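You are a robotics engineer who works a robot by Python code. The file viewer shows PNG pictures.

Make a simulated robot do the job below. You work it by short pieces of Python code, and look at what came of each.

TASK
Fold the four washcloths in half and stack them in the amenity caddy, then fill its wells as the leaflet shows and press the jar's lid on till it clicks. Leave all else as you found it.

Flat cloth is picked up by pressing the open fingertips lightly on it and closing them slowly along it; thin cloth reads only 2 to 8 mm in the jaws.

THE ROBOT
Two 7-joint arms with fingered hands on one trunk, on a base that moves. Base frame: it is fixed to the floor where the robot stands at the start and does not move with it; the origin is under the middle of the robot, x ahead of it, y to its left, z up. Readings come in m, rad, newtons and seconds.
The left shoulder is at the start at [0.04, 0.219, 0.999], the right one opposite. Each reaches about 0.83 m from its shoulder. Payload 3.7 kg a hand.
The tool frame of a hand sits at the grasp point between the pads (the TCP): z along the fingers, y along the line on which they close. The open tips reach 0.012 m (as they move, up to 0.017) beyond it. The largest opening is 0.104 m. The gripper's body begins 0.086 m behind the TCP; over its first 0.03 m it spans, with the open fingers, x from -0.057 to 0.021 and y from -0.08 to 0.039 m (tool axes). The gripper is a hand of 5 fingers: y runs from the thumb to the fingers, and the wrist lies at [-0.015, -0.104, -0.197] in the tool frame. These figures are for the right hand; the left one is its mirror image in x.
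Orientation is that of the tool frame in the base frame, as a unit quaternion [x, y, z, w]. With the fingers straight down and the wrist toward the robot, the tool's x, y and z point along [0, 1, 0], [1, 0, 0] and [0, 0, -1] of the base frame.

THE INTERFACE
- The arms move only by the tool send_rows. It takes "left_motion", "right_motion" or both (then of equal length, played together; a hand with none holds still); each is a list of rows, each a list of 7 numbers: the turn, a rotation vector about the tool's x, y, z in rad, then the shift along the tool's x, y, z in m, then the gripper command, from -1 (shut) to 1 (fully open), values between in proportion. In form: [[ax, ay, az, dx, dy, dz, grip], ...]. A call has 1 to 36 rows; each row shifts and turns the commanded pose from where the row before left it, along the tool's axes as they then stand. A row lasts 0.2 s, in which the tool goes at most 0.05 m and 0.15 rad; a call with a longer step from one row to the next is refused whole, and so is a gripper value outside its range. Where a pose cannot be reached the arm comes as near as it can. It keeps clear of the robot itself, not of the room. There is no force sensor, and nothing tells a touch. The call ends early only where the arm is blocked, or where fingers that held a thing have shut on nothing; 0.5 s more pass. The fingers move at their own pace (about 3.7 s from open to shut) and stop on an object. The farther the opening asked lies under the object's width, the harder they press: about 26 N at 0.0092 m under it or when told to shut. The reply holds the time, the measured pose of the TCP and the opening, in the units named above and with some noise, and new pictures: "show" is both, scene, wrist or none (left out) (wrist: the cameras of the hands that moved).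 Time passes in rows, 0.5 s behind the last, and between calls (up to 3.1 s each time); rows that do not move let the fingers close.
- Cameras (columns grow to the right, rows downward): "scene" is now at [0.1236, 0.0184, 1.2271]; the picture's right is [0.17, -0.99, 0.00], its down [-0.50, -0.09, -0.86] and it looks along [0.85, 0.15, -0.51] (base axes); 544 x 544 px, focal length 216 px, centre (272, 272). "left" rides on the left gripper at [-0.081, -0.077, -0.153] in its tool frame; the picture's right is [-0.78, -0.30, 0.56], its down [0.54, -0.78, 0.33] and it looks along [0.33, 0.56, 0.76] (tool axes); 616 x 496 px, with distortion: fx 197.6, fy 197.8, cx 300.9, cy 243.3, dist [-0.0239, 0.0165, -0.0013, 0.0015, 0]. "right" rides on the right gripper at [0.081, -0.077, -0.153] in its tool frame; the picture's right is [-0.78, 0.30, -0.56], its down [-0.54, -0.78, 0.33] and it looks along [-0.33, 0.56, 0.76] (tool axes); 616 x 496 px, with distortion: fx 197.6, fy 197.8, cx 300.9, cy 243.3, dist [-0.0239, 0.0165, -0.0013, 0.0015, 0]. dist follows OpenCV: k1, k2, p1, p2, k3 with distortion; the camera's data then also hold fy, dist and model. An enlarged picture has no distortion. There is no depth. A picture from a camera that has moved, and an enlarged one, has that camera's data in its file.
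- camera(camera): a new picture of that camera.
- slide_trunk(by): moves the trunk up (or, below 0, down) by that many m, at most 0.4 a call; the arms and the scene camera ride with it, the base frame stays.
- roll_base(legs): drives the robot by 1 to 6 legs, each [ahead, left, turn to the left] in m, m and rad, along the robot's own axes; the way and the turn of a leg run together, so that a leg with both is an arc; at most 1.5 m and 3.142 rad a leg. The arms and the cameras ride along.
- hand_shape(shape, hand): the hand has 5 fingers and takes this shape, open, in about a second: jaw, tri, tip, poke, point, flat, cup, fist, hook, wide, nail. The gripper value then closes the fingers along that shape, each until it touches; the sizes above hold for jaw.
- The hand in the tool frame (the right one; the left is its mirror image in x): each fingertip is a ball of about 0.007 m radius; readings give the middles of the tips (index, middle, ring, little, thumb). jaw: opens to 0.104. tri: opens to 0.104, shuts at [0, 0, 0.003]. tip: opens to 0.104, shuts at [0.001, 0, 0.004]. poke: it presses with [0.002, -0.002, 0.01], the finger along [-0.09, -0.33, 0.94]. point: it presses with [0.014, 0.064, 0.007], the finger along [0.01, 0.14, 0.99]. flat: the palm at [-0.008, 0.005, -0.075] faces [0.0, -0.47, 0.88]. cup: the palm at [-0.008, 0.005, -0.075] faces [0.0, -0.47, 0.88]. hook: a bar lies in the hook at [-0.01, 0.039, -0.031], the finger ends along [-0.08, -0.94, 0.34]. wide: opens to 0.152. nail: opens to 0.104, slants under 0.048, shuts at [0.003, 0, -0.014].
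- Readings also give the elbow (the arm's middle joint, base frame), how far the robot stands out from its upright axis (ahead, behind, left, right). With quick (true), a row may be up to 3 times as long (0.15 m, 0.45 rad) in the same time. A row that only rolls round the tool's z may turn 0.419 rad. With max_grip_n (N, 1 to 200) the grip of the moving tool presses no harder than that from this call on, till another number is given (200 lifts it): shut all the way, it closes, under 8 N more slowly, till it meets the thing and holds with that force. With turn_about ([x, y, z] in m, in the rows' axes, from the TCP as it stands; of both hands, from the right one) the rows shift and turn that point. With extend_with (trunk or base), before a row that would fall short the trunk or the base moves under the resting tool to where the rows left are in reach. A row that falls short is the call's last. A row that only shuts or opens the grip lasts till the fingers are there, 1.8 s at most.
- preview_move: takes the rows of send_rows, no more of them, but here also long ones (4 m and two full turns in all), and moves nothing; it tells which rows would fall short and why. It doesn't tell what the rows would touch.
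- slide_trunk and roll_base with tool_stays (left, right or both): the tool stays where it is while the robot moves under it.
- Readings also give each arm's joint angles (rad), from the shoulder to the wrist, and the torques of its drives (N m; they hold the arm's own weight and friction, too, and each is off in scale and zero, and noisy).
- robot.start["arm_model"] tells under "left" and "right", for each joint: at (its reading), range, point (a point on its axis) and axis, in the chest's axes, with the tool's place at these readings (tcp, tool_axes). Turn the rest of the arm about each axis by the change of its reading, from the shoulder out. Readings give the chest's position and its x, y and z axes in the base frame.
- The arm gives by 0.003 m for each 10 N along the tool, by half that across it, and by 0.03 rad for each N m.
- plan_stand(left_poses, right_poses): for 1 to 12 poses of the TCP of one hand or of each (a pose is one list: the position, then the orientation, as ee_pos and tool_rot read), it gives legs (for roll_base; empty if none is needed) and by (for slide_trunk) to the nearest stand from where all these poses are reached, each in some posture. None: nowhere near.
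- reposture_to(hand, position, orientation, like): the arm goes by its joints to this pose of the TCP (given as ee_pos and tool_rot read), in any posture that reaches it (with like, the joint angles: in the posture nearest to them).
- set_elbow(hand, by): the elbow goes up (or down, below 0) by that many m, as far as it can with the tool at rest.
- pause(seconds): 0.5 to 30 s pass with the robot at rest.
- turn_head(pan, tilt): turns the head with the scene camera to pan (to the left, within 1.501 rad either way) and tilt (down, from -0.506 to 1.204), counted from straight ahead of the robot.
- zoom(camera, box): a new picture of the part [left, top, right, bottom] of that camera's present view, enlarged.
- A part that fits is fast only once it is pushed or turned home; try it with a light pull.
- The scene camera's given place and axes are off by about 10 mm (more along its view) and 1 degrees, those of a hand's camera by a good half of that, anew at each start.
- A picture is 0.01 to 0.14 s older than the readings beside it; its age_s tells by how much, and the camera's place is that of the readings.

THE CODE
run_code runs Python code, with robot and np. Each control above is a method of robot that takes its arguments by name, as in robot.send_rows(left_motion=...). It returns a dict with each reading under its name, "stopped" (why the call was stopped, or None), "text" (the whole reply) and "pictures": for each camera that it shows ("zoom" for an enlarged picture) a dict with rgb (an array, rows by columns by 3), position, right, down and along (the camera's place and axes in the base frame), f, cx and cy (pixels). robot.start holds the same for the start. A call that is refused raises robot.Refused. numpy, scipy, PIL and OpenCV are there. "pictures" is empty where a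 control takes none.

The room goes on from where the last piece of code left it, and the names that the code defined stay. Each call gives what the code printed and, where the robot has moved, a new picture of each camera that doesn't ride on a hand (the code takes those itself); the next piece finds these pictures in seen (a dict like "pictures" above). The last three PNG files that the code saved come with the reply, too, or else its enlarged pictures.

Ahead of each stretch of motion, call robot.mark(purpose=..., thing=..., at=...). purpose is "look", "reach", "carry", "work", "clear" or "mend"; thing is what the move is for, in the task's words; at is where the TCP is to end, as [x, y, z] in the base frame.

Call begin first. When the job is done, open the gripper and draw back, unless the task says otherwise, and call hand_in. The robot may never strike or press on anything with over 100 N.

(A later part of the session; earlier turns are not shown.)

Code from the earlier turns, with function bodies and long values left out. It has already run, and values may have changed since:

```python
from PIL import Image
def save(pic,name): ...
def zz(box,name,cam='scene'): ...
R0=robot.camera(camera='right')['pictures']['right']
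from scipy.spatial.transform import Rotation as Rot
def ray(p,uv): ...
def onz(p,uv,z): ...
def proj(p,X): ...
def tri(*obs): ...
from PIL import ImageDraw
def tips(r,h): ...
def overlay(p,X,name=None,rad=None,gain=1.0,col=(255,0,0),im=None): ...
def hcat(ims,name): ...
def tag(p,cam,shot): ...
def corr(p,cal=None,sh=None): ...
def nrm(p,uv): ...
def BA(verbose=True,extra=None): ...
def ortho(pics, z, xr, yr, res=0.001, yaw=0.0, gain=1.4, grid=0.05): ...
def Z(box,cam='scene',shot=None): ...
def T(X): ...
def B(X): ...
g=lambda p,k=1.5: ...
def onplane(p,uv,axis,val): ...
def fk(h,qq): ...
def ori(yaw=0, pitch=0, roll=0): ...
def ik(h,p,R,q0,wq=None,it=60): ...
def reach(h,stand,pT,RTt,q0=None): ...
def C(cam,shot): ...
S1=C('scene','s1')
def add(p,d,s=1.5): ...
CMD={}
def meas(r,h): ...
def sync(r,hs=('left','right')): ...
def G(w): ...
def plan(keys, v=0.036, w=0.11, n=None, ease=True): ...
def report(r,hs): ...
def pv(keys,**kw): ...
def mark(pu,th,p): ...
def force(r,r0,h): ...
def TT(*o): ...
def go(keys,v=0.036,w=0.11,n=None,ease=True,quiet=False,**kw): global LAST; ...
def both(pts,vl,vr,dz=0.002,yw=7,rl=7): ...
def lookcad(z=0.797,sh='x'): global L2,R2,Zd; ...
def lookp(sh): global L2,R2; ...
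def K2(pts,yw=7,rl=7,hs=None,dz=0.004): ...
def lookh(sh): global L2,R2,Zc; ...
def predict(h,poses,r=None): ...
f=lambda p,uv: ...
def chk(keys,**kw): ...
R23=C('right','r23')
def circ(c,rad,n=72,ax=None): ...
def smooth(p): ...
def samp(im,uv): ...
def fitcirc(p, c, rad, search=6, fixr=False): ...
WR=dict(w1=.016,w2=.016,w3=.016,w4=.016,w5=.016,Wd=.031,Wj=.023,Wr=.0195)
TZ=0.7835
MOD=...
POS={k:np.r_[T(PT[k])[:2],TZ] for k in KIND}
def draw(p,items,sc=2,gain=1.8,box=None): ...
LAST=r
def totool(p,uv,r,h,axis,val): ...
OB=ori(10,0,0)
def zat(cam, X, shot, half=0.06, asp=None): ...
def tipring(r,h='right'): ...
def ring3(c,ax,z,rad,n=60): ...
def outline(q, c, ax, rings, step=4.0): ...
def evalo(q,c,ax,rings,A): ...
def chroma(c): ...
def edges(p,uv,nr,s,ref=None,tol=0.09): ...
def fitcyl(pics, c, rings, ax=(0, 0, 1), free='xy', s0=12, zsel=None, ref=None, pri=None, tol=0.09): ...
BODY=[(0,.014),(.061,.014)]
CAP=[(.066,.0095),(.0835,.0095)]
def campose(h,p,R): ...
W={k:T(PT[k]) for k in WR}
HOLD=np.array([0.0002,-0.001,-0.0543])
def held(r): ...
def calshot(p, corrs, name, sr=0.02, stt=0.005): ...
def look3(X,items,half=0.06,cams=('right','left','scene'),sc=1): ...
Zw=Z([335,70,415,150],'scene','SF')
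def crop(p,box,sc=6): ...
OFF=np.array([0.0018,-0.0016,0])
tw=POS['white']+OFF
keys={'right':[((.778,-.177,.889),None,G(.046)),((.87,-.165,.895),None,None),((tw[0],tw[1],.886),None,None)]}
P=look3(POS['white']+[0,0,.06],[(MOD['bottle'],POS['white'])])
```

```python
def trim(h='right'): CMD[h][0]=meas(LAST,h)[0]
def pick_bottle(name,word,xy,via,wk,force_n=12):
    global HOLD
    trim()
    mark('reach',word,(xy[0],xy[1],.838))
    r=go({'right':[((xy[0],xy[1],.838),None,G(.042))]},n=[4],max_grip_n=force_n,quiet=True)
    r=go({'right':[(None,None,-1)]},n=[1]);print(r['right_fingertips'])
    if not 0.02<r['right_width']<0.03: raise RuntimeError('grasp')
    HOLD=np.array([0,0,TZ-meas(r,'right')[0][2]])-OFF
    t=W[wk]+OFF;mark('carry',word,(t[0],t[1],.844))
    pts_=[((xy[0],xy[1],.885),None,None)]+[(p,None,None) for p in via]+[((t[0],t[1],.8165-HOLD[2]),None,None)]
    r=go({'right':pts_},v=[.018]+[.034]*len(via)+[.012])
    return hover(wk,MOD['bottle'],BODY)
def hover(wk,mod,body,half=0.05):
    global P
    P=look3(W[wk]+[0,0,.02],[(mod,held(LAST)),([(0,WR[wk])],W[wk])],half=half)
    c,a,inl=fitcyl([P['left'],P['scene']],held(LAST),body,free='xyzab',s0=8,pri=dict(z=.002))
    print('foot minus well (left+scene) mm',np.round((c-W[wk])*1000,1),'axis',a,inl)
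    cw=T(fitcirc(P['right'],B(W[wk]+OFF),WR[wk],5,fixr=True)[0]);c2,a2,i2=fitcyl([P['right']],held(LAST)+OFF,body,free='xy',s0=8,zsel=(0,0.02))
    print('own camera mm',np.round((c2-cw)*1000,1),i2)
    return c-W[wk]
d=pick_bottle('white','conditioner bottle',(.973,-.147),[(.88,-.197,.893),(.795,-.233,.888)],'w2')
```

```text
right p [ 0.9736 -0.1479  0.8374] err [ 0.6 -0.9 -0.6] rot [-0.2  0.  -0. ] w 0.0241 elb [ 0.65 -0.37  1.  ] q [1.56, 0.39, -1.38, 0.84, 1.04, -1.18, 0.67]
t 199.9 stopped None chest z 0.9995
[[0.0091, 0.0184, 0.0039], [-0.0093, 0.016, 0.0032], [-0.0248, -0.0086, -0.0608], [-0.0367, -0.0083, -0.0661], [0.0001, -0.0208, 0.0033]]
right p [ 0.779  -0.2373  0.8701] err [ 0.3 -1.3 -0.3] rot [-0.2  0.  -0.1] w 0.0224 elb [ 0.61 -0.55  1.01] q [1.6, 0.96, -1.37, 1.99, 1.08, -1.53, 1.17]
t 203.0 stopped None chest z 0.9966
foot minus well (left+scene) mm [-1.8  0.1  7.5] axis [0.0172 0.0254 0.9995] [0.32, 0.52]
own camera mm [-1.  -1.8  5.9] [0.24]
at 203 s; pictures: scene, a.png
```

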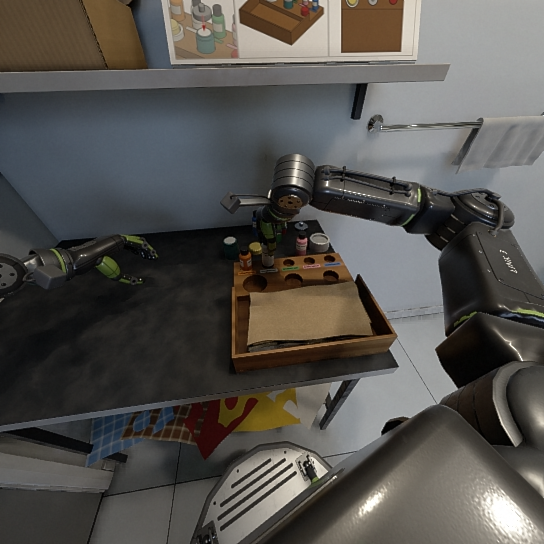

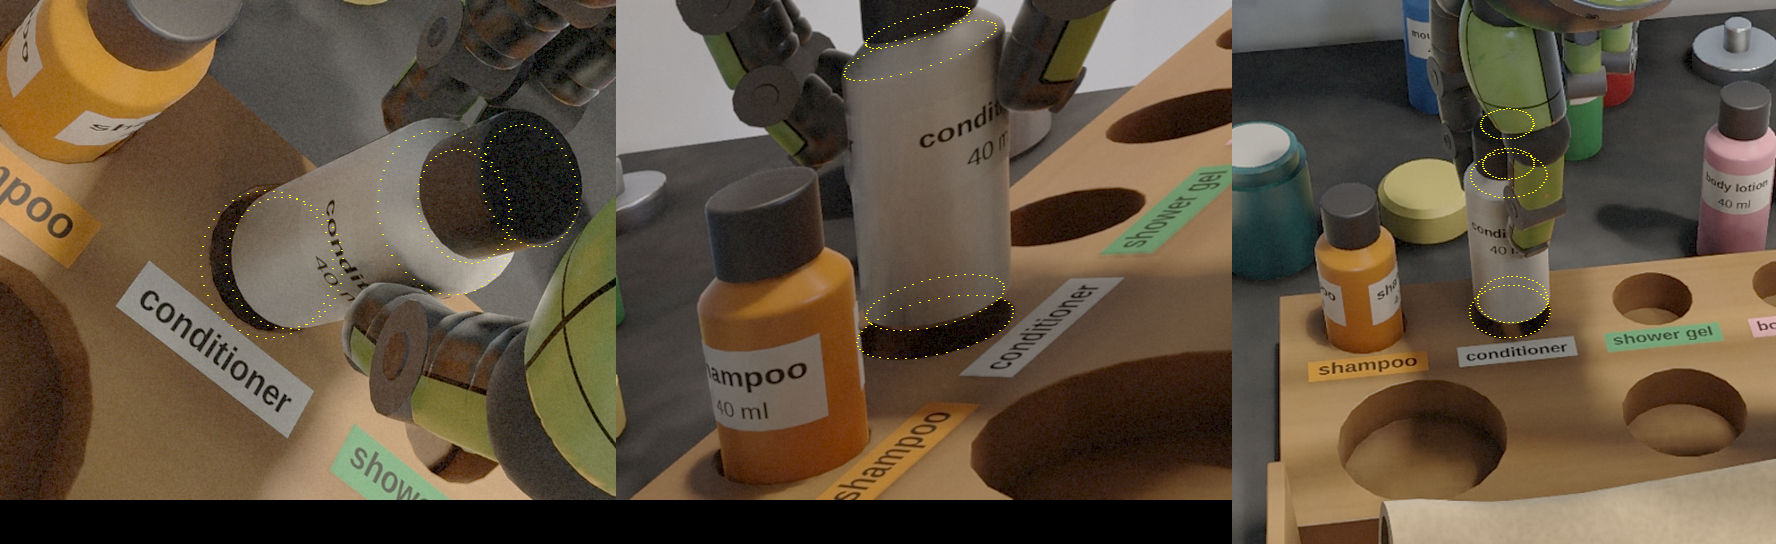

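```python
def set_down(corr_mm,zfloor=0.7897,openw=.042):
    r0=LAST;p=CMD['right'][0]+np.r_[np.array(corr_mm)/1000,0];zf=zfloor-HOLD[2]
    z0=CMD['right'][0][2]
    r=go({'right':[((p[0],p[1],z0-.003),None,None),((p[0],p[1],z0-.012),None,None),((p[0],p[1],zf),None,None)]},n=[1,2,2])
    F=force(r,r0,'right');e=meas(r,'right')[0][2]-zf;print(F,e)
    return e
def release_to(word,nxt,via,zup=.889,openw=.042,wnext=.046):
    p=CMD['right'][0];mark('clear',word,(p[0],p[1],zup))
    go({'right':[(None,None,G(openw)),(None,None,None)]},n=[1,1],quiet=True)
    t=POS[nxt[0]]+OFF;mark('reach',nxt[1],(t[0],t[1],.838))
    r=go({'right':[((p[0],p[1],zup),None,G(wnext))]+[(x,None,None) for x in via]+[((t[0],t[1],.886),None,None)]},v=[.02]+[.036]*len(via)+[.03])
    global P
    P=look3(POS[nxt[0]]+[0,0,.06],[(MOD['bottle'],POS[nxt[0]])])
    a=fitcyl([P['right']],t,BODY,s0=8);b=fitcyl([P['right']],t,CAP,s0=8);print(t,a,b)
    return (a[0]+b[0])[:2]/2
e=set_down([1.2,0.6])
P=look3(W['w2']+[0,0,.02],[(MOD['bottle'],held(LAST))],half=0.05)
```

```text
right p [ 0.7813 -0.2369  0.844 ] err [ 1.3 -1.5  0.4] rot [-0.2  0.  -0.1] w 0.0228 elb [ 0.6  -0.55  1.  ] q [1.54, 0.97, -1.4, 2.0, 1.01, -1.48, 1.2]
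t 204.3 stopped None chest z 1.003
[ 3.   1.2 -0.3] 0.00039999999999995595
at 204 s; pictures: scene, a.png
```

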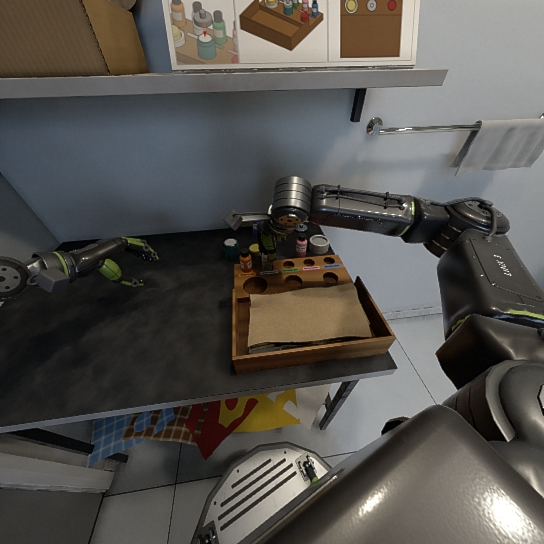

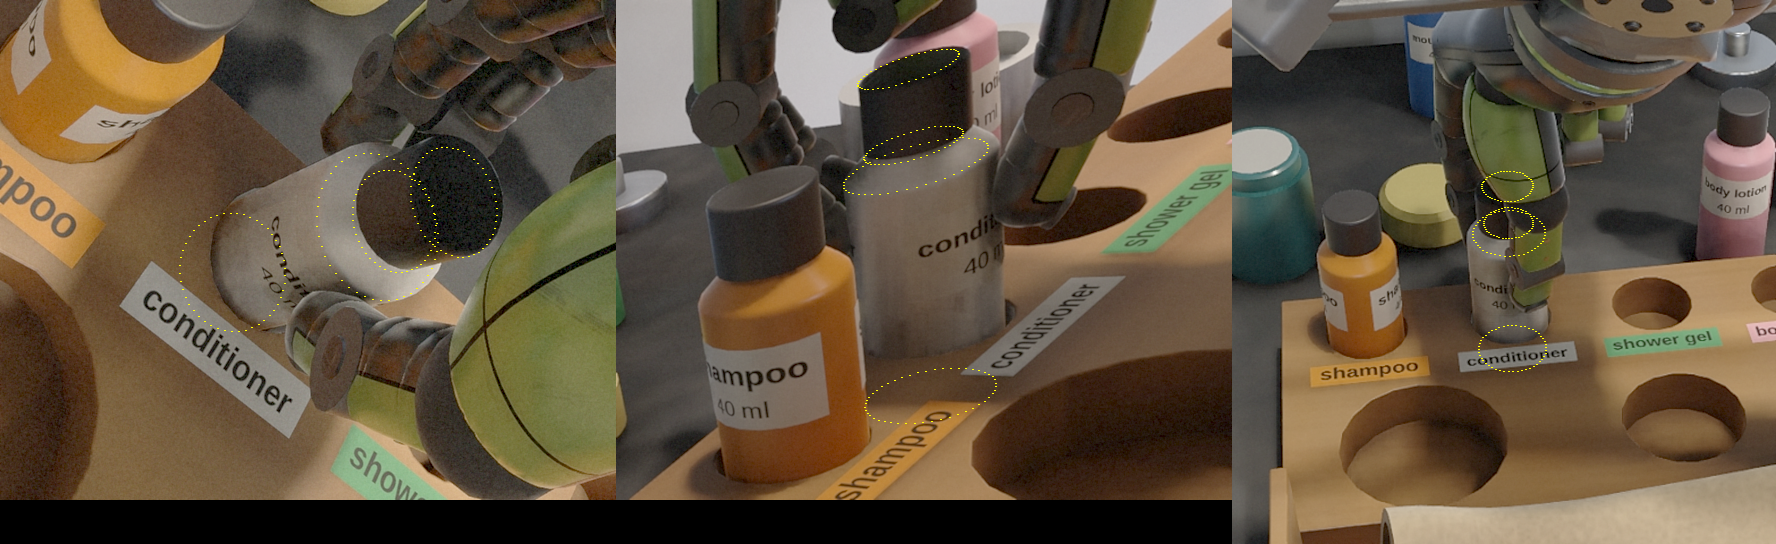

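```python
xy=release_to('conditioner bottle',('green','shower gel bottle'),[(.85,-.262,.894)])
if np.linalg.norm(xy-(POS['green']+OFF)[:2])<0.003:
    d=pick_bottle('green','shower gel bottle',xy,[(.85,-.285,.889),(.792,-.292,.884)],'w3')
```

```text
right p [ 0.9278 -0.2836  0.8855] err [ 1.  -1.  -0.5] rot [-0.1  0.1 -0. ] w 0.0449 elb [ 0.62 -0.52  1.01] q [1.59, 0.85, -1.34, 1.35, 1.13, -1.31, 0.68]
t 208.8 stopped None chest z 1.0053
[ 0.9269 -0.2827  0.7835] (array([ 0.9269, -0.2837,  0.7835]), array([-0., -0.,  1.]), [0.5]) (array([ 0.9285, -0.2824,  0.7835]), array([ 0., -0.,  1.]), [0.49])
right p [ 0.9278 -0.283   0.838 ] err [0.1 0.  0. ] rot [ 0.   0.2 -0.1] w 0.0201 elb [ 0.62 -0.52  0.99] q [1.5, 0.86, -1.35, 1.38, 1.08, -1.23, 0.73]
t 211.7 stopped None chest z 1.0053
[[0.0087, 0.0163, 0.0053], [-0.0074, 0.0164, 0.0039], [-0.0253, -0.0074, -0.0613], [-0.0359, -0.0066, -0.067], [-0.0006, -0.0209, 0.0034]]
right p [ 0.7787 -0.2936  0.8707] err [-0.4  0.4 -0.3] rot [-0.2  0.  -0.1] w 0.0208 elb [ 0.57 -0.59  1.  ] q [1.55, 1.13, -1.3, 2.04, 1.11, -1.49, 1.06]
t 214.1 stopped None chest z 0.9981
foot minus well (left+scene) mm [-0.8 -3.3  4.2] axis [0.0103 0.0742 0.9972] [0.35, 0.47]
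own camera mm [-1.1 -1.6  5.9] [0.17]
at 214 s; pictures: scene, a.png
```

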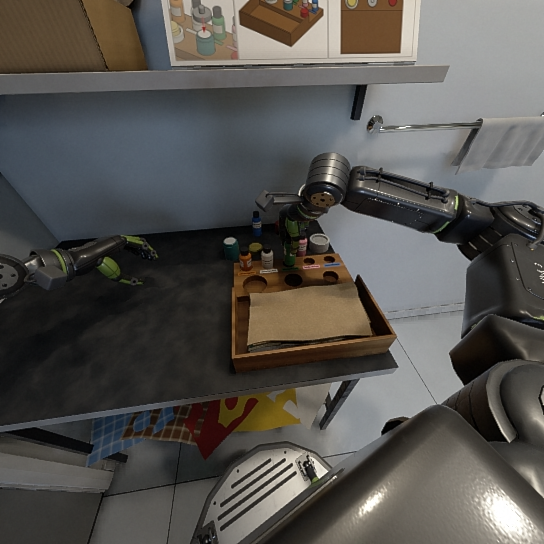

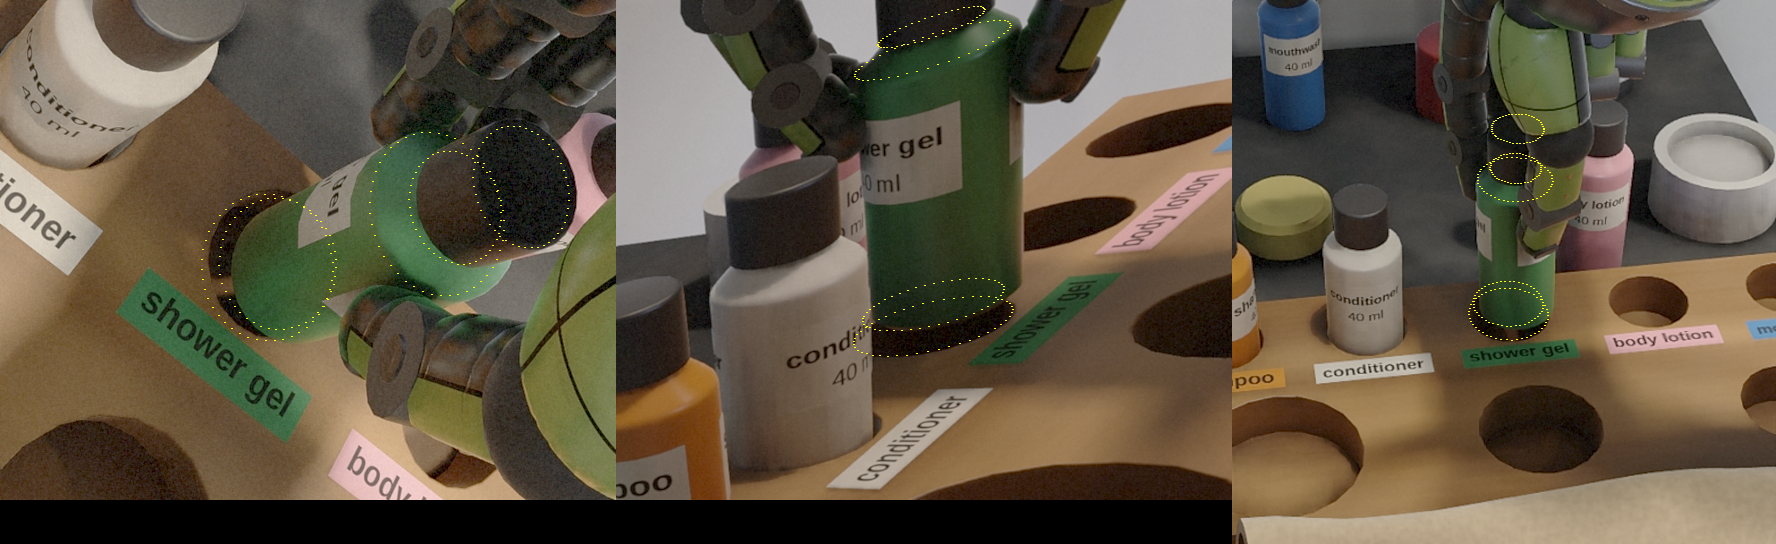

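```python
p=CMD['right'][0]+[0.001,-0.0006,-0.001]
r=go({'right':[(p,ori(10,0,0) and Rot.from_euler('x',3.8,degrees=True)*OB,None)]},n=[1])
d=hover('w3',MOD['bottle'],BODY)
```

```text
right p [ 0.7798 -0.2947  0.87  ] err [-0.2 -0.1  0. ] rot [-0.1  0.1  0.1] w 0.0208 elb [ 0.56 -0.6   1.  ] q [1.52, 1.17, -1.28, 2.05, 1.13, -1.42, 1.06]
t 214.8 stopped None chest z 0.9981
foot minus well (left+scene) mm [-1.9 -0.5  4.4] axis [0.0549 0.0087 0.9985] [0.51, 0.52]
own camera mm [-1.7 -0.5  5.2] [0.19]
at 215 s; pictures: scene, a.png
```

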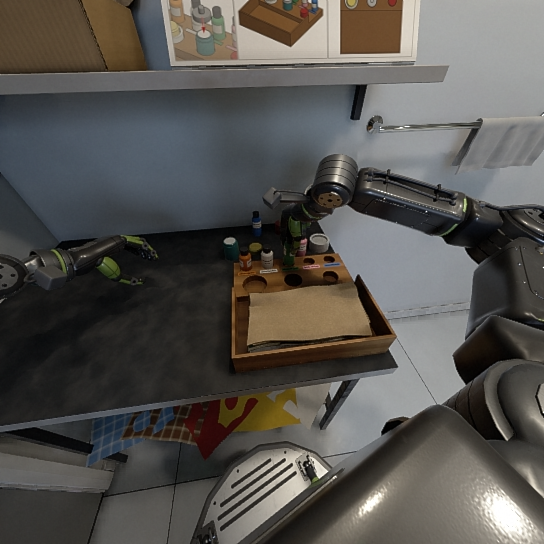

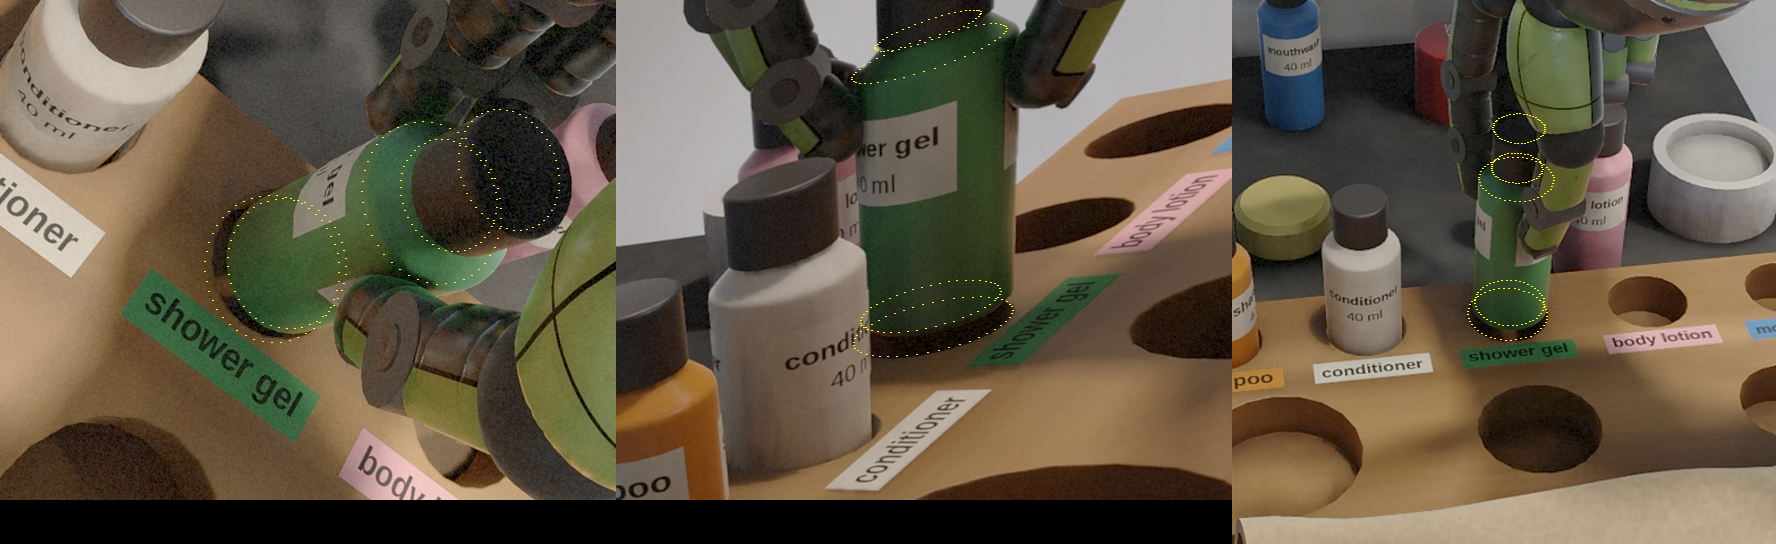

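```python
e=set_down([1.5,0.5],zfloor=0.7905)
P=look3(W['w3']+[0,0,.02],[(MOD['bottle'],held(LAST))],half=0.05)
```

```text
right p [ 0.7813 -0.2937  0.8459] err [-0.2  0.3  0.9] rot [ 0.  -0.   0.1] w 0.0211 elb [ 0.56 -0.6   0.99] q [1.47, 1.18, -1.3, 2.06, 1.08, -1.36, 1.08]
t 216.2 stopped None chest z 0.9981
[2.4 2.  2.3] 0.0009000000000000119
at 216 s; pictures: scene, a.png
```

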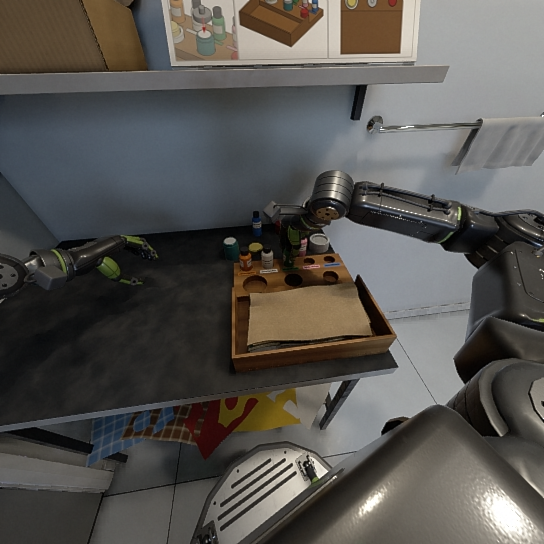

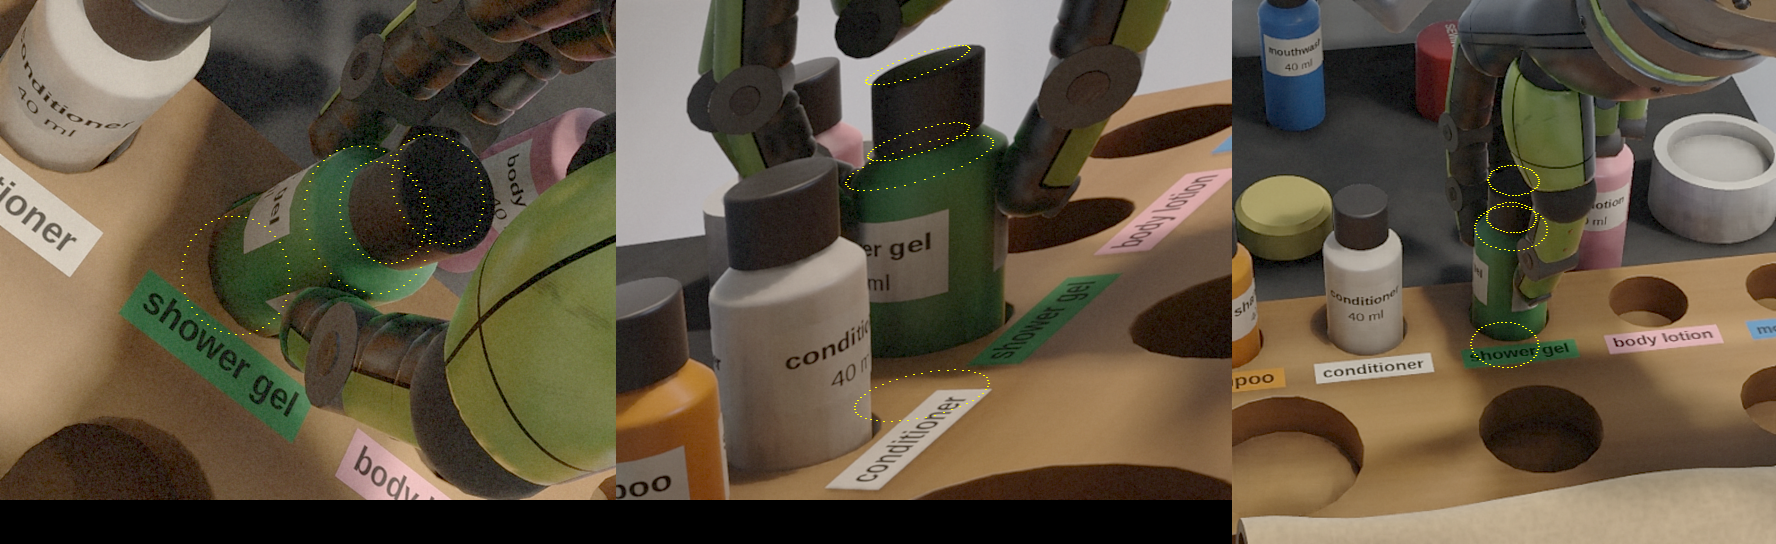

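```python
def release_to(word,nxt,via,zup=.889,openw=.042,wnext=.046):
    p=CMD['right'][0];mark('clear',word,(p[0],p[1],zup))
    go({'right':[(None,None,G(openw)),(None,None,None)]},n=[1,1],quiet=True)
    t=POS[nxt[0]]+OFF;mark('reach',nxt[1],(t[0],t[1],.838))
    r=go({'right':[((p[0],p[1],zup),OB,G(wnext))]+[(x,None,None) for x in via]+[((t[0],t[1],.886),None,None)]},v=[.02]+[.036]*len(via)+[.03])
    global P
    P=look3(POS[nxt[0]]+[0,0,.06],[(MOD['bottle'],POS[nxt[0]])])
    a=fitcyl([P['right']],t,BODY,s0=8);b=fitcyl([P['right']],t,CAP,s0=8);print(t,a,b)
    return (a[0]+b[0])[:2]/2
def pick_bottle(name,word,xy,via,wk,force_n=12,zl=.885):
    global HOLD
    mark('reach',word,(xy[0],xy[1],.838))
    r=go({'right':[((xy[0],xy[1],.838),None,G(.042))]},n=[4],max_grip_n=force_n,quiet=True)
    r=go({'right':[(None,None,-1)]},n=[1]);print(r['right_fingertips'])
    if not 0.018<r['right_width']<0.03: raise RuntimeError('grasp')
    HOLD=np.array([-.001,0,TZ-meas(r,'right')[0][2]])-OFF
    t=W[wk]+OFF+[.0012,.0004,0];mark('carry',word,(t[0],t[1],.844))
    pts_=[((xy[0],xy[1],zl),None,None)]+[(p,None,None) for p in via]+[((t[0],t[1],.8165-HOLD[2]),None,None)]
    r=go({'right':pts_},v=[.018]+[.034]*len(via)+[.012])
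    return hover(wk,MOD['bottle'],BODY)
xy=release_to('shower gel bottle',('pink','body lotion bottle'),[(.812,-.322,.894)])
if np.linalg.norm(xy-(POS['pink']+OFF)[:2])<0.003:
    d=pick_bottle('pink','body lotion bottle',xy,[(.80,-.349,.879)],'w4',zl=.873)
```

```text
right p [ 0.8344 -0.3417  0.8855] err [ 0.1 -0.4 -0.5] rot [-0.1 -0.1 -0. ] w 0.0459 elb [ 0.57 -0.6   1.  ] q [1.55, 1.17, -1.27, 1.82, 1.16, -1.4, 0.81]
t 219.5 stopped None chest z 0.9986
[ 0.8343 -0.3413  0.7835] (array([ 0.8339, -0.3416,  0.7835]), array([ 0., -0.,  1.]), [0.58]) (array([ 0.8343, -0.3413,  0.7835]), array([0., 0., 1.]), [0.54])
right p [ 0.8334 -0.3417  0.8376] err [-0.7 -0.2 -0.4] rot [-0.1 -0.1 -0. ] w 0.0261 elb [ 0.56 -0.61  0.99] q [1.45, 1.2, -1.3, 1.86, 1.09, -1.3, 0.86]
t 222.4 stopped None chest z 0.9986
[[0.0082, 0.0181, 0.0046], [-0.0094, 0.0175, 0.0026], [-0.0249, -0.0066, -0.0595], [-0.0352, -0.008, -0.0651], [0.0005, -0.0199, 0.002]]
right p [ 0.7799 -0.352   0.8698] err [-0.4 -0.5 -0.8] rot [-0.1 -0.2 -0. ] w 0.0224 elb [ 0.53 -0.63  1.  ] q [1.52, 1.31, -1.27, 2.06, 1.16, -1.4, 0.92]
t 224.1 stopped None chest z 0.9997
foot minus well (left+scene) mm [ 0.9 -0.7  5.6] axis [-0.0251  0.0553  0.9982] [0.47, 0.44]
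own camera mm [ 1.4 -1.3  5.4] [0.22]
at 224 s; pictures: scene, a.png
```

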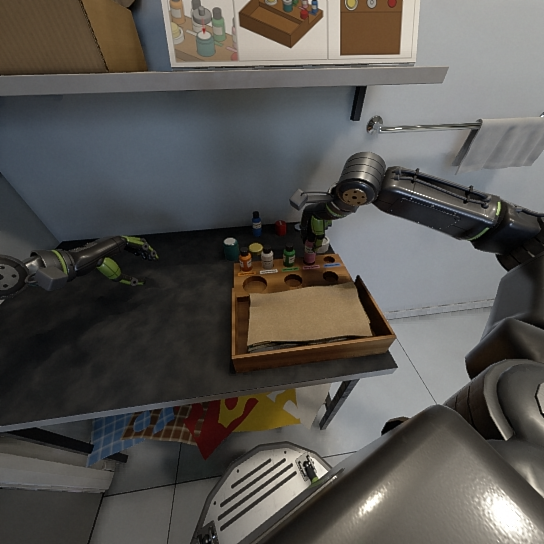

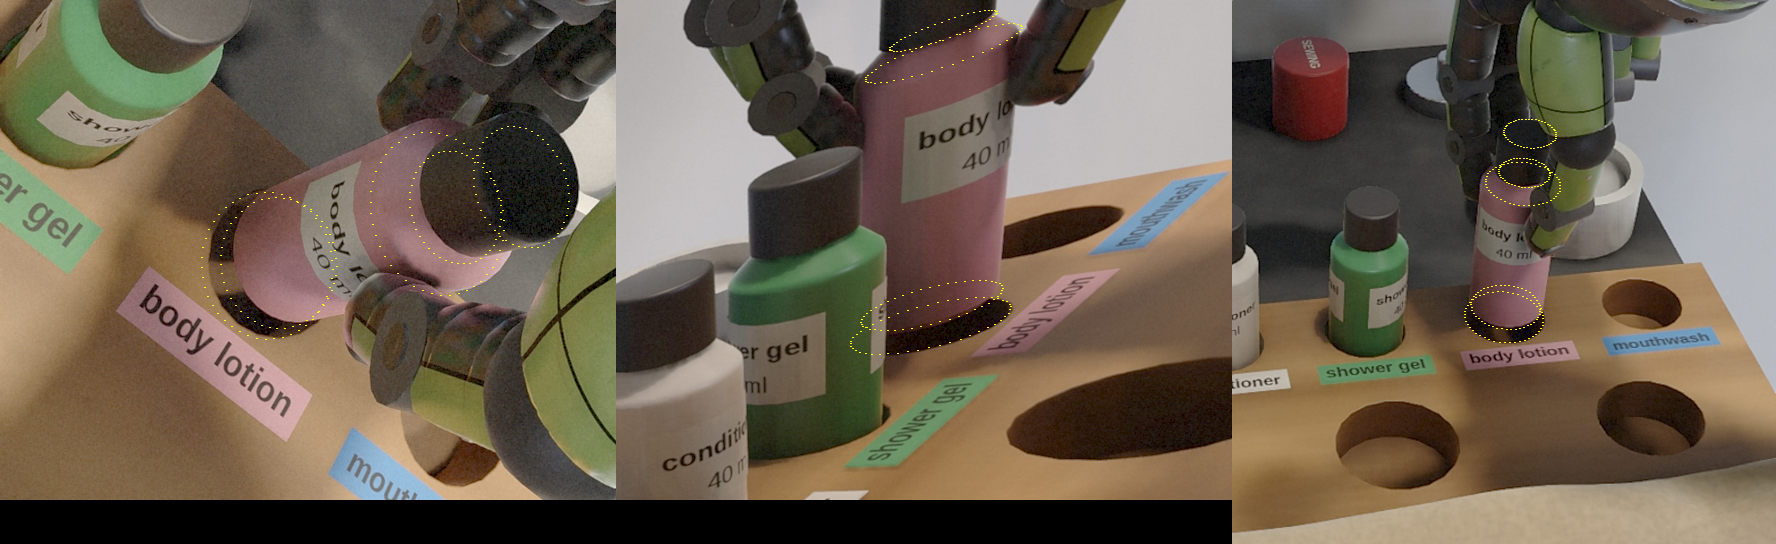

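```python
e=set_down([-1.0,0.6],zfloor=0.79)
P=look3(W['w4']+[0,0,.02],[(MOD['bottle'],held(LAST))],half=0.05)
```

```text
right p [ 0.779  -0.3508  0.8453] err [-0.2  0.1  1.2] rot [-0.  -0.3 -0. ] w 0.0224 elb [ 0.53 -0.63  1.  ] q [1.46, 1.32, -1.3, 2.08, 1.1, -1.35, 0.96]
t 225.5 stopped None chest z 0.9997
[-1.7 -1.2  5. ] 0.0011999999999999789
at 226 s; pictures: scene, a.png
```

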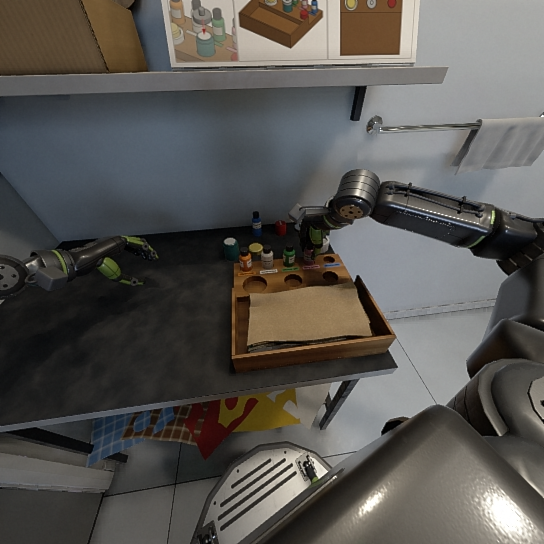

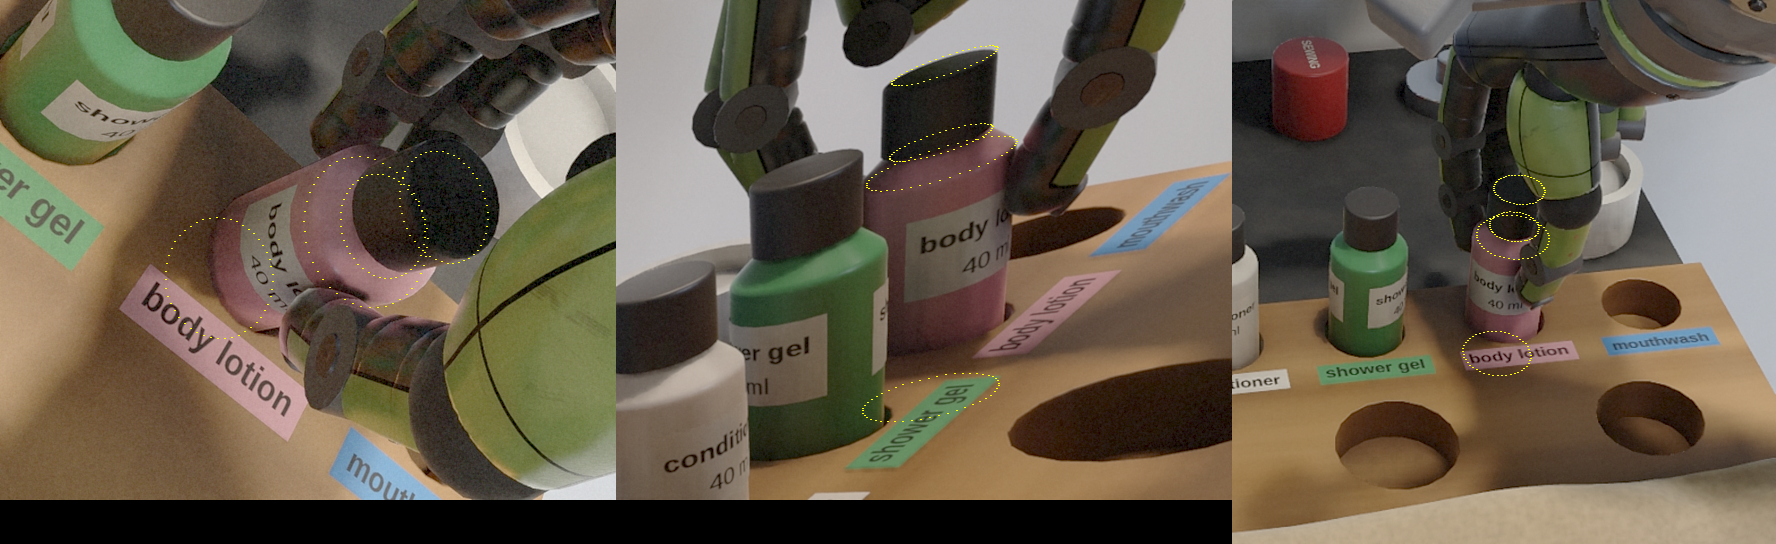

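```python
xy=release_to('body lotion bottle',('blue','mouthwash bottle'),[(.87,-.295,.895)])
if np.linalg.norm(xy-(POS['blue']+OFF)[:2])<0.003:
    d=pick_bottle('blue','mouthwash bottle',xy,[(.875,-.345,.892),(.803,-.407,.886)],'w5')
```

```text
right p [ 0.9754 -0.2215  0.8862] err [-0.2  0.6  0.2] rot [-0.2 -0.1 -0. ] w 0.0462 elb [ 0.65 -0.43  1.02] q [1.62, 0.56, -1.33, 0.96, 1.1, -1.26, 0.57]
t 229.7 stopped None chest z 0.999
[ 0.9756 -0.2221  0.7835] (array([ 0.976 , -0.2229,  0.7835]), array([-0., -0.,  1.]), [0.53]) (array([ 0.977 , -0.2234,  0.7835]), array([ 0., -0.,  1.]), [0.51])
right p [ 0.9763 -0.2226  0.8384] err [-0.3  0.6  0.4] rot [-0.2 -0.2 -0. ] w 0.0231 elb [ 0.65 -0.44  0.99] q [1.53, 0.59, -1.33, 1.0, 1.06, -1.19, 0.61]
t 232.4 stopped None chest z 0.999
[[0.0079, 0.0196, 0.0033], [-0.0086, 0.0173, 0.0041], [-0.0244, -0.0069, -0.0593], [-0.0353, -0.0081, -0.0661], [0.001, -0.0194, 0.003]]
right p [ 0.7803 -0.4104  0.871 ] err [ 0.  -0.9 -0.4] rot [-0.1 -0.2 -0. ] w 0.0231 elb [ 0.49 -0.66  1.  ] q [1.48, 1.46, -1.23, 2.04, 1.23, -1.32, 0.76]
t 235.6 stopped None chest z 0.9989
foot minus well (left+scene) mm [ 1.3 -0.8  7.7] axis [-0.0332  0.063   0.9975] [0.42, 0.52]
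own camera mm [ 2.1 -1.8  5.8] [0.23]
at 236 s; pictures: scene, a.png
```

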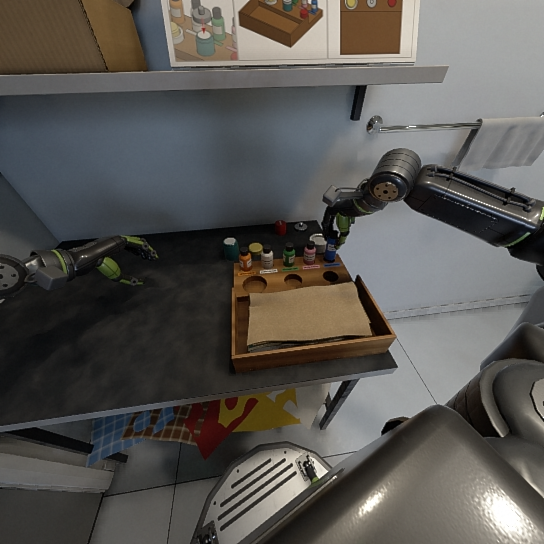

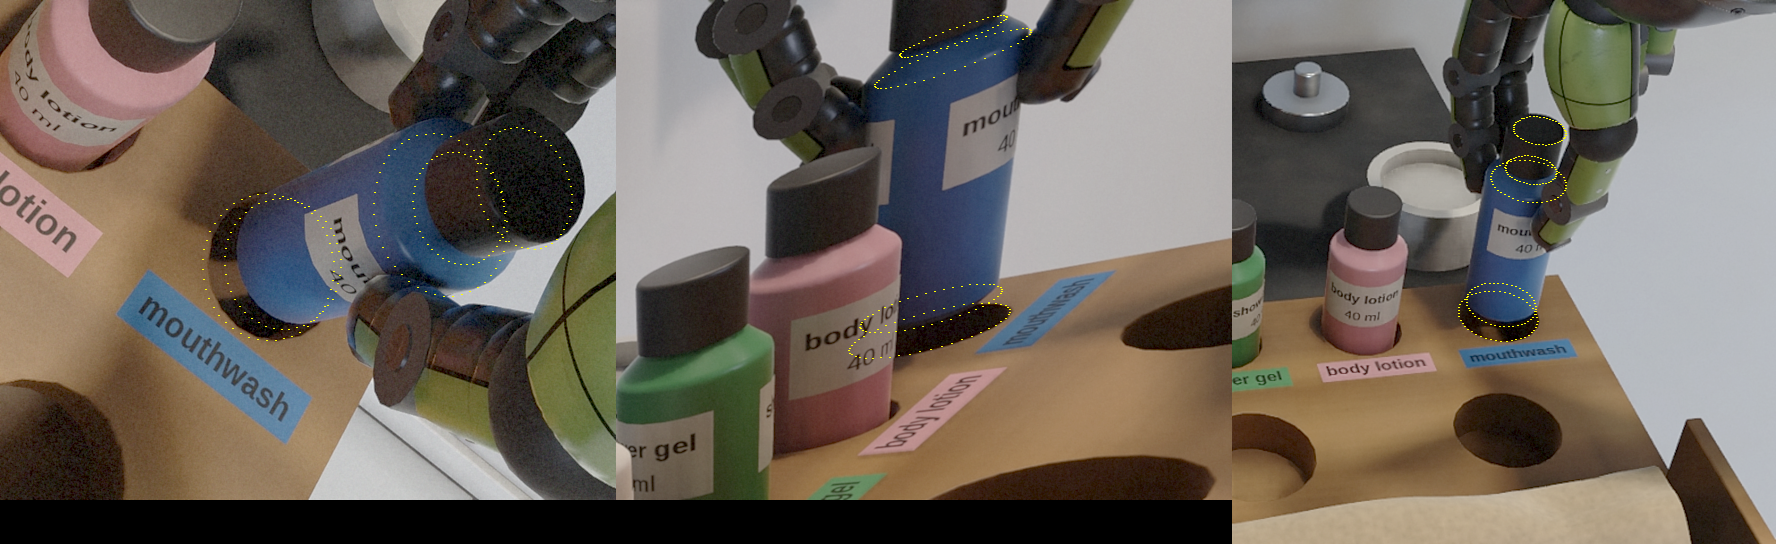

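```python
e=set_down([-1.4,0.6],zfloor=0.7897)
H1=zat('left',meas(LAST,'right')[0]+[0,0,.03],'LF',0.09);r1=LAST
if e<0.003:
    mark('clear','mouthwash bottle',CMD['right'][0])
    r=go({'right':[(None,None,G(.044)),(None,None,None)]},n=[1,1])
H2=zat('left',meas(LAST,'right')[0]+[0,0,.03],'LF',0.09);H3=zat('scene',meas(LAST,'right')[0]+[0,0,.03],'SF',0.08);r2=LAST
def toolgrid(p,r,x,sc=2):
    q=corr(p);im=g(p,2.0);im=im.resize((im.width*sc,im.height*sc),Image.BICUBIC);d=ImageDraw.Draw(im,'RGBA')
    R=Rot.from_quat(r['right_tool_rot']);o=np.array(r['right_ee_pos'])-B(OFF)
    for y in np.arange(-.08,.081,.02):
        uv=proj(q,o+R.apply([[x,y,-.12],[x,y,.02]]))*sc;d.line(uv.ravel().tolist(),fill=(255,255,0,110));d.text(tuple(uv[1]),'%.0f'%(y*1000),fill=(255,255,0,255))
    for z in np.arange(-.12,.021,.02):
        uv=proj(q,o+R.apply([[x,-.08,z],[x,.08,z]]))*sc;d.line(uv.ravel().tolist(),fill=(255,255,0,110));d.text(tuple(uv[1]),'%.0f'%(z*1000),fill=(0,255,255,255))
    return im
toolgrid(H2,r2,0.005).save('a.png');g(H3,1.8).save('b.png')
```

```text
right p [ 0.7792 -0.409   0.8445] err [ 0.3 -0.1 -0.1] rot [ 0.1 -0.2 -0. ] w 0.0231 elb [ 0.49 -0.66  1.  ] q [1.42, 1.48, -1.26, 2.06, 1.18, -1.25, 0.8]
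t 237.1 stopped None chest z 0.9989
[2.2 1.6 0.7] -9.999999999998899e-05
right p [ 0.7793 -0.4092  0.844 ] err [ 0.3 -0.4 -0.6] rot [-0.1 -0.1 -0. ] w 0.0446 elb [ 0.49 -0.66  1.  ] q [1.42, 1.48, -1.26, 2.06, 1.18, -1.25, 0.8]
t 238.8 stopped None chest z 0.9989
at 239 s; pictures: scene, a.png, b.png
```

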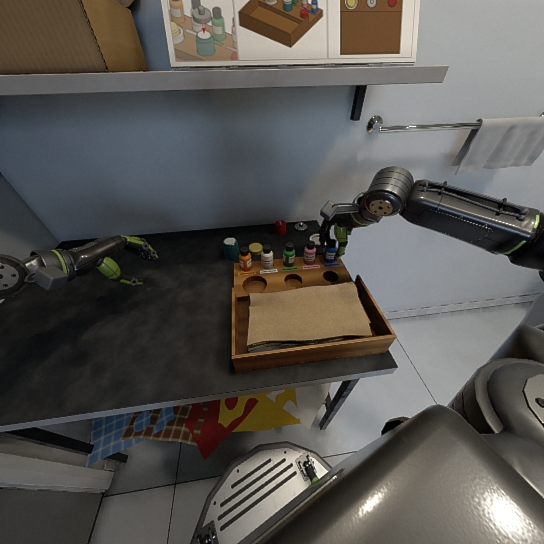

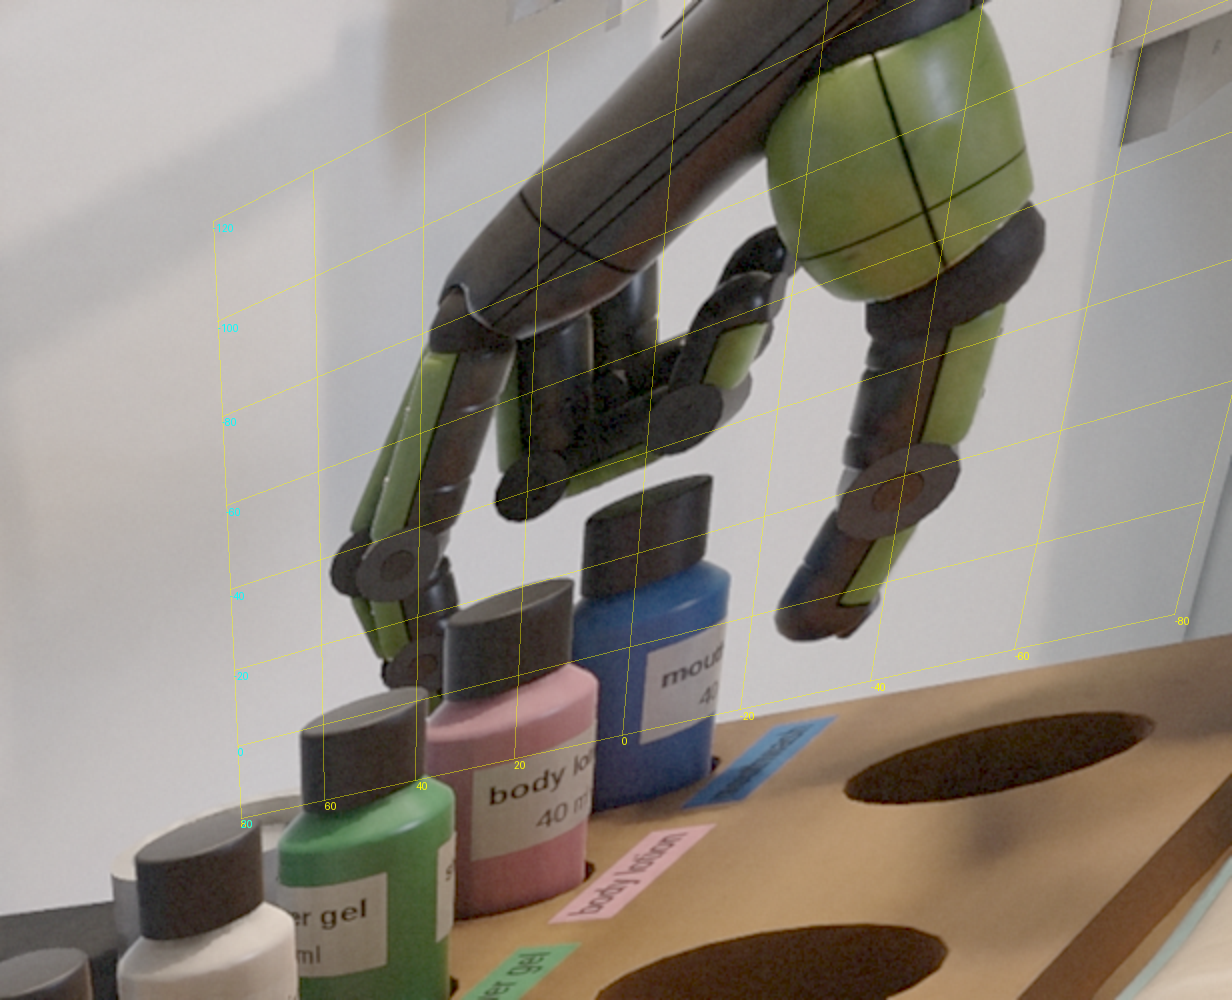

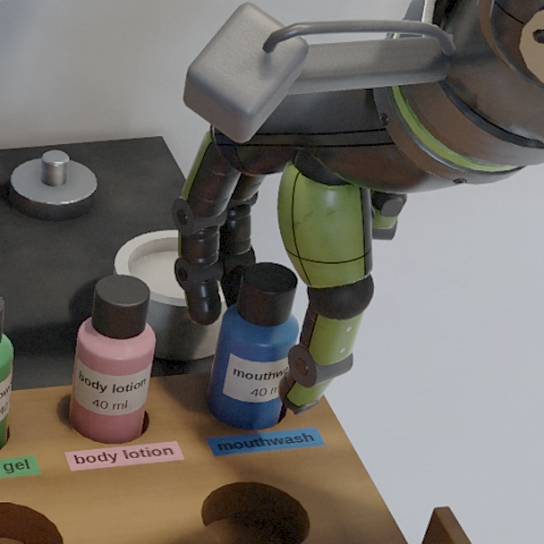

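```python
def armpts(r,h='right',q=None):
    Rc=np.array(r['chest axes']).T;pc=np.array(r['chest position']);p,R,Pp,A=fk(h,np.array(r[h+'_joint angles']) if q is None else q)
    return T(Pp@Rc.T+pc),T(A@Rc.T)
Pp,A=armpts(LAST);print(Pp[5],A[5],A[4])
Zw=Z([330,140,480,270],'scene','SF');im=g(Zw,1.8);d=ImageDraw.Draw(im)
for z in (-.05,.05):
    for a in proj(corr(Zw),ring3(Pp[5],A[5],z,.04)): d.ellipse([a[0]-1,a[1]-1,a[0]+1,a[1]+1],fill=(255,255,0))
im.save('a.png')
def handpts(w):
    k=w-.044
    ch=[[((0,-(w/2+.009),.003),.007),((0,-(.040+k*.36),-.018),.010),((0,-(.042+k*.2),-.052),.014),((0,-.035,-.078),.02)],
        [((.008,w/2+.007,.003),.007),((.009,.039+k*.2,-.011),.009),((.009,.045,-.035),.010),((.009,.033,-.075),.012)],
        [((-.0085,w/2+.007,.004),.007),((-.0085,.040+k*.3,-.013),.009),((-.0085,.051+k*.15,-.038),.010),((-.0085,.033,-.08),.012)],
        [((-.026,.028,-.075),.01),((-.026,.021,-.037),.009),((-.026,-.004,-.04),.009)],
        [((-.046,.025,-.075),.012),((-.042,.018,-.046),.009),((-.04,-.003,-.05),.009)]]
    X=[];Rr=[]
    for c in ch:
        for (a,ra),(b,rb) in zip(c,c[1:]):
            for t in np.linspace(0,1,7): X.append(np.array(a)*(1-t)+np.array(b)*t);Rr.append(ra*(1-t)+rb*t)
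    return np.array(X),np.array(Rr)
OBST={k:[(W[k][:2],.79,.853,.014),(W[k][:2],.853,.874,.0095)] for k in ('w1','w2','w3','w4','w5')}
OBST.update(jar=[(POS['jar_top'][:2],.78,.841,.021)],soap=[(POS['soap'][:2],.78,.80,.02)],red=[(POS['red'][:2],.78,.821,.018)],lid=[(POS['knob'][:2],.78,.806,.021)],dish=[(POS['dish'][:2],.78,.817,.029)])
BOX=dict(wallL=([.51,-.148,.78],[.673,-.142,.845]),wallR=([.51,-.441,.78],[.673,-.435,.845]),cloth=([.52,-.425,.78],[.667,-.165,.842]),back=([1.052,-1,0],[2,1,2]))
def clear(p,R,w,skip=(),extra=None):
    X,Rr=handpts(w);X=np.array(p)+R.apply(X)
    if extra is not None: X=np.r_[X,extra[0]];Rr=np.r_[Rr,extra[1]]
    o={}
    for k,v in OBST.items():
        if k in skip: continue
        o[k]=min((np.hypot(np.maximum(np.linalg.norm(X[:,:2]-c,axis=1)-rad,0),np.maximum(np.maximum(X[:,2]-z1,z0-X[:,2]),0))-Rr).min() for c,z0,z1,rad in v)
    for k,(lo,hi) in BOX.items(): o[k]=(np.linalg.norm(np.maximum(np.maximum(np.array(lo)-X,X-np.array(hi)),0),axis=1)-Rr).min()
    k=min(o,key=o.get);return round(o[k]*1000),k
for nm,p,w,sk in [('dish pick',np.r_[POS['dish'][:2],.812],.076,['dish']),('dish place',np.r_[W['Wd'][:2],.82],.07,[]),('jar pick',np.r_[POS['jar_top'][:2],.824],.06,['jar']),('jar place',np.r_[W['Wj'][:2],.83],.054,[]),('red pick',np.r_[POS['red'][:2],.815],.054,['red']),('red place',np.r_[W['Wr'][:2],.822],.048,[]),('soap pick',np.r_[POS['soap'][:2],.797],.058,['soap','jar']),('soap place',np.r_[W['Wd'][:2],.833],.05,[]),('lid pick',np.r_[POS['knob'][:2],.804],.03,['lid','red']),('lid place',np.r_[W['Wj'][:2],.86],.03,[])]:
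    print(nm,[(y,)+clear(p,ori(y),w,sk) for y in (-15,0,15,30,45,60,75,90)])
```

```text
[ 0.6774 -0.4432  1.0421] [ 0.6818 -0.59    0.4324] [0.5919 0.7923 0.1479]
dish pick [(-15, 18, 'w5'), (0, 14, 'w5'), (15, 17, 'w5'), (30, 26, 'w5'), (45, 37, 'w5'), (60, 50, 'w5'), (75, 59, 'w5'), (90, 58, 'w4')]
dish place [(-15, -10, 'cloth'), (0, -10, 'cloth'), (15, -10, 'cloth'), (30, -9, 'w1'), (45, -1, 'cloth'), (60, 8, 'w1'), (75, 1, 'w1'), (90, 3, 'w1')]
jar pick [(-15, 36, 'soap'), (0, 33, 'w1'), (15, 27, 'w1'), (30, 26, 'w1'), (45, 30, 'w1'), (60, 31, 'soap'), (75, 24, 'soap'), (90, 20, 'soap')]
jar place [(-15, -5, 'cloth'), (0, -6, 'cloth'), (15, -6, 'w3'), (30, -1, 'cloth'), (45, 5, 'cloth'), (60, 2, 'w3'), (75, 3, 'w3'), (90, 7, 'w3')]
red pick [(-15, 20, 'back'), (0, 16, 'back'), (15, 16, 'back'), (30, 19, 'back'), (45, 16, 'back'), (60, 14, 'back'), (75, 16, 'back'), (90, 11, 'lid')]
red place [(-15, -5, 'cloth'), (0, -6, 'cloth'), (15, -5, 'cloth'), (30, -1, 'cloth'), (45, 1, 'w5'), (60, 3, 'w5'), (75, 9, 'w5'), (90, 10, 'w4')]
soap pick [(-15, 33, 'w1'), (0, 34, 'w2'), (15, 32, 'w2'), (30, 35, 'w2'), (45, 42, 'w2'), (60, 51, 'w2'), (75, 61, 'w2'), (90, 67, 'w1')]
soap place [(-15, -2, 'cloth'), (0, -4, 'cloth'), (15, -2, 'cloth'), (30, -3, 'w1'), (45, 5, 'w1'), (60, 13, 'w1'), (75, 6, 'w1'), (90, 6, 'w1')]
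lid pick [(-15, 8, 'back'), (0, 5, 'back'), (15, 4, 'back'), (30, 7, 'back'), (45, 2, 'back'), (60, 0, 'back'), (75, 1, 'back'), (90, 6, 'back')]
lid place [(-15, 7, 'w3'), (0, 9, 'w3'), (15, 7, 'w3'), (30, 12, 'w3'), (45, 20, 'w3'), (60, 24, 'w3'), (75, 25, 'w3'), (90, 28, 'w3')]
at 239 s; pictures: a.png
```

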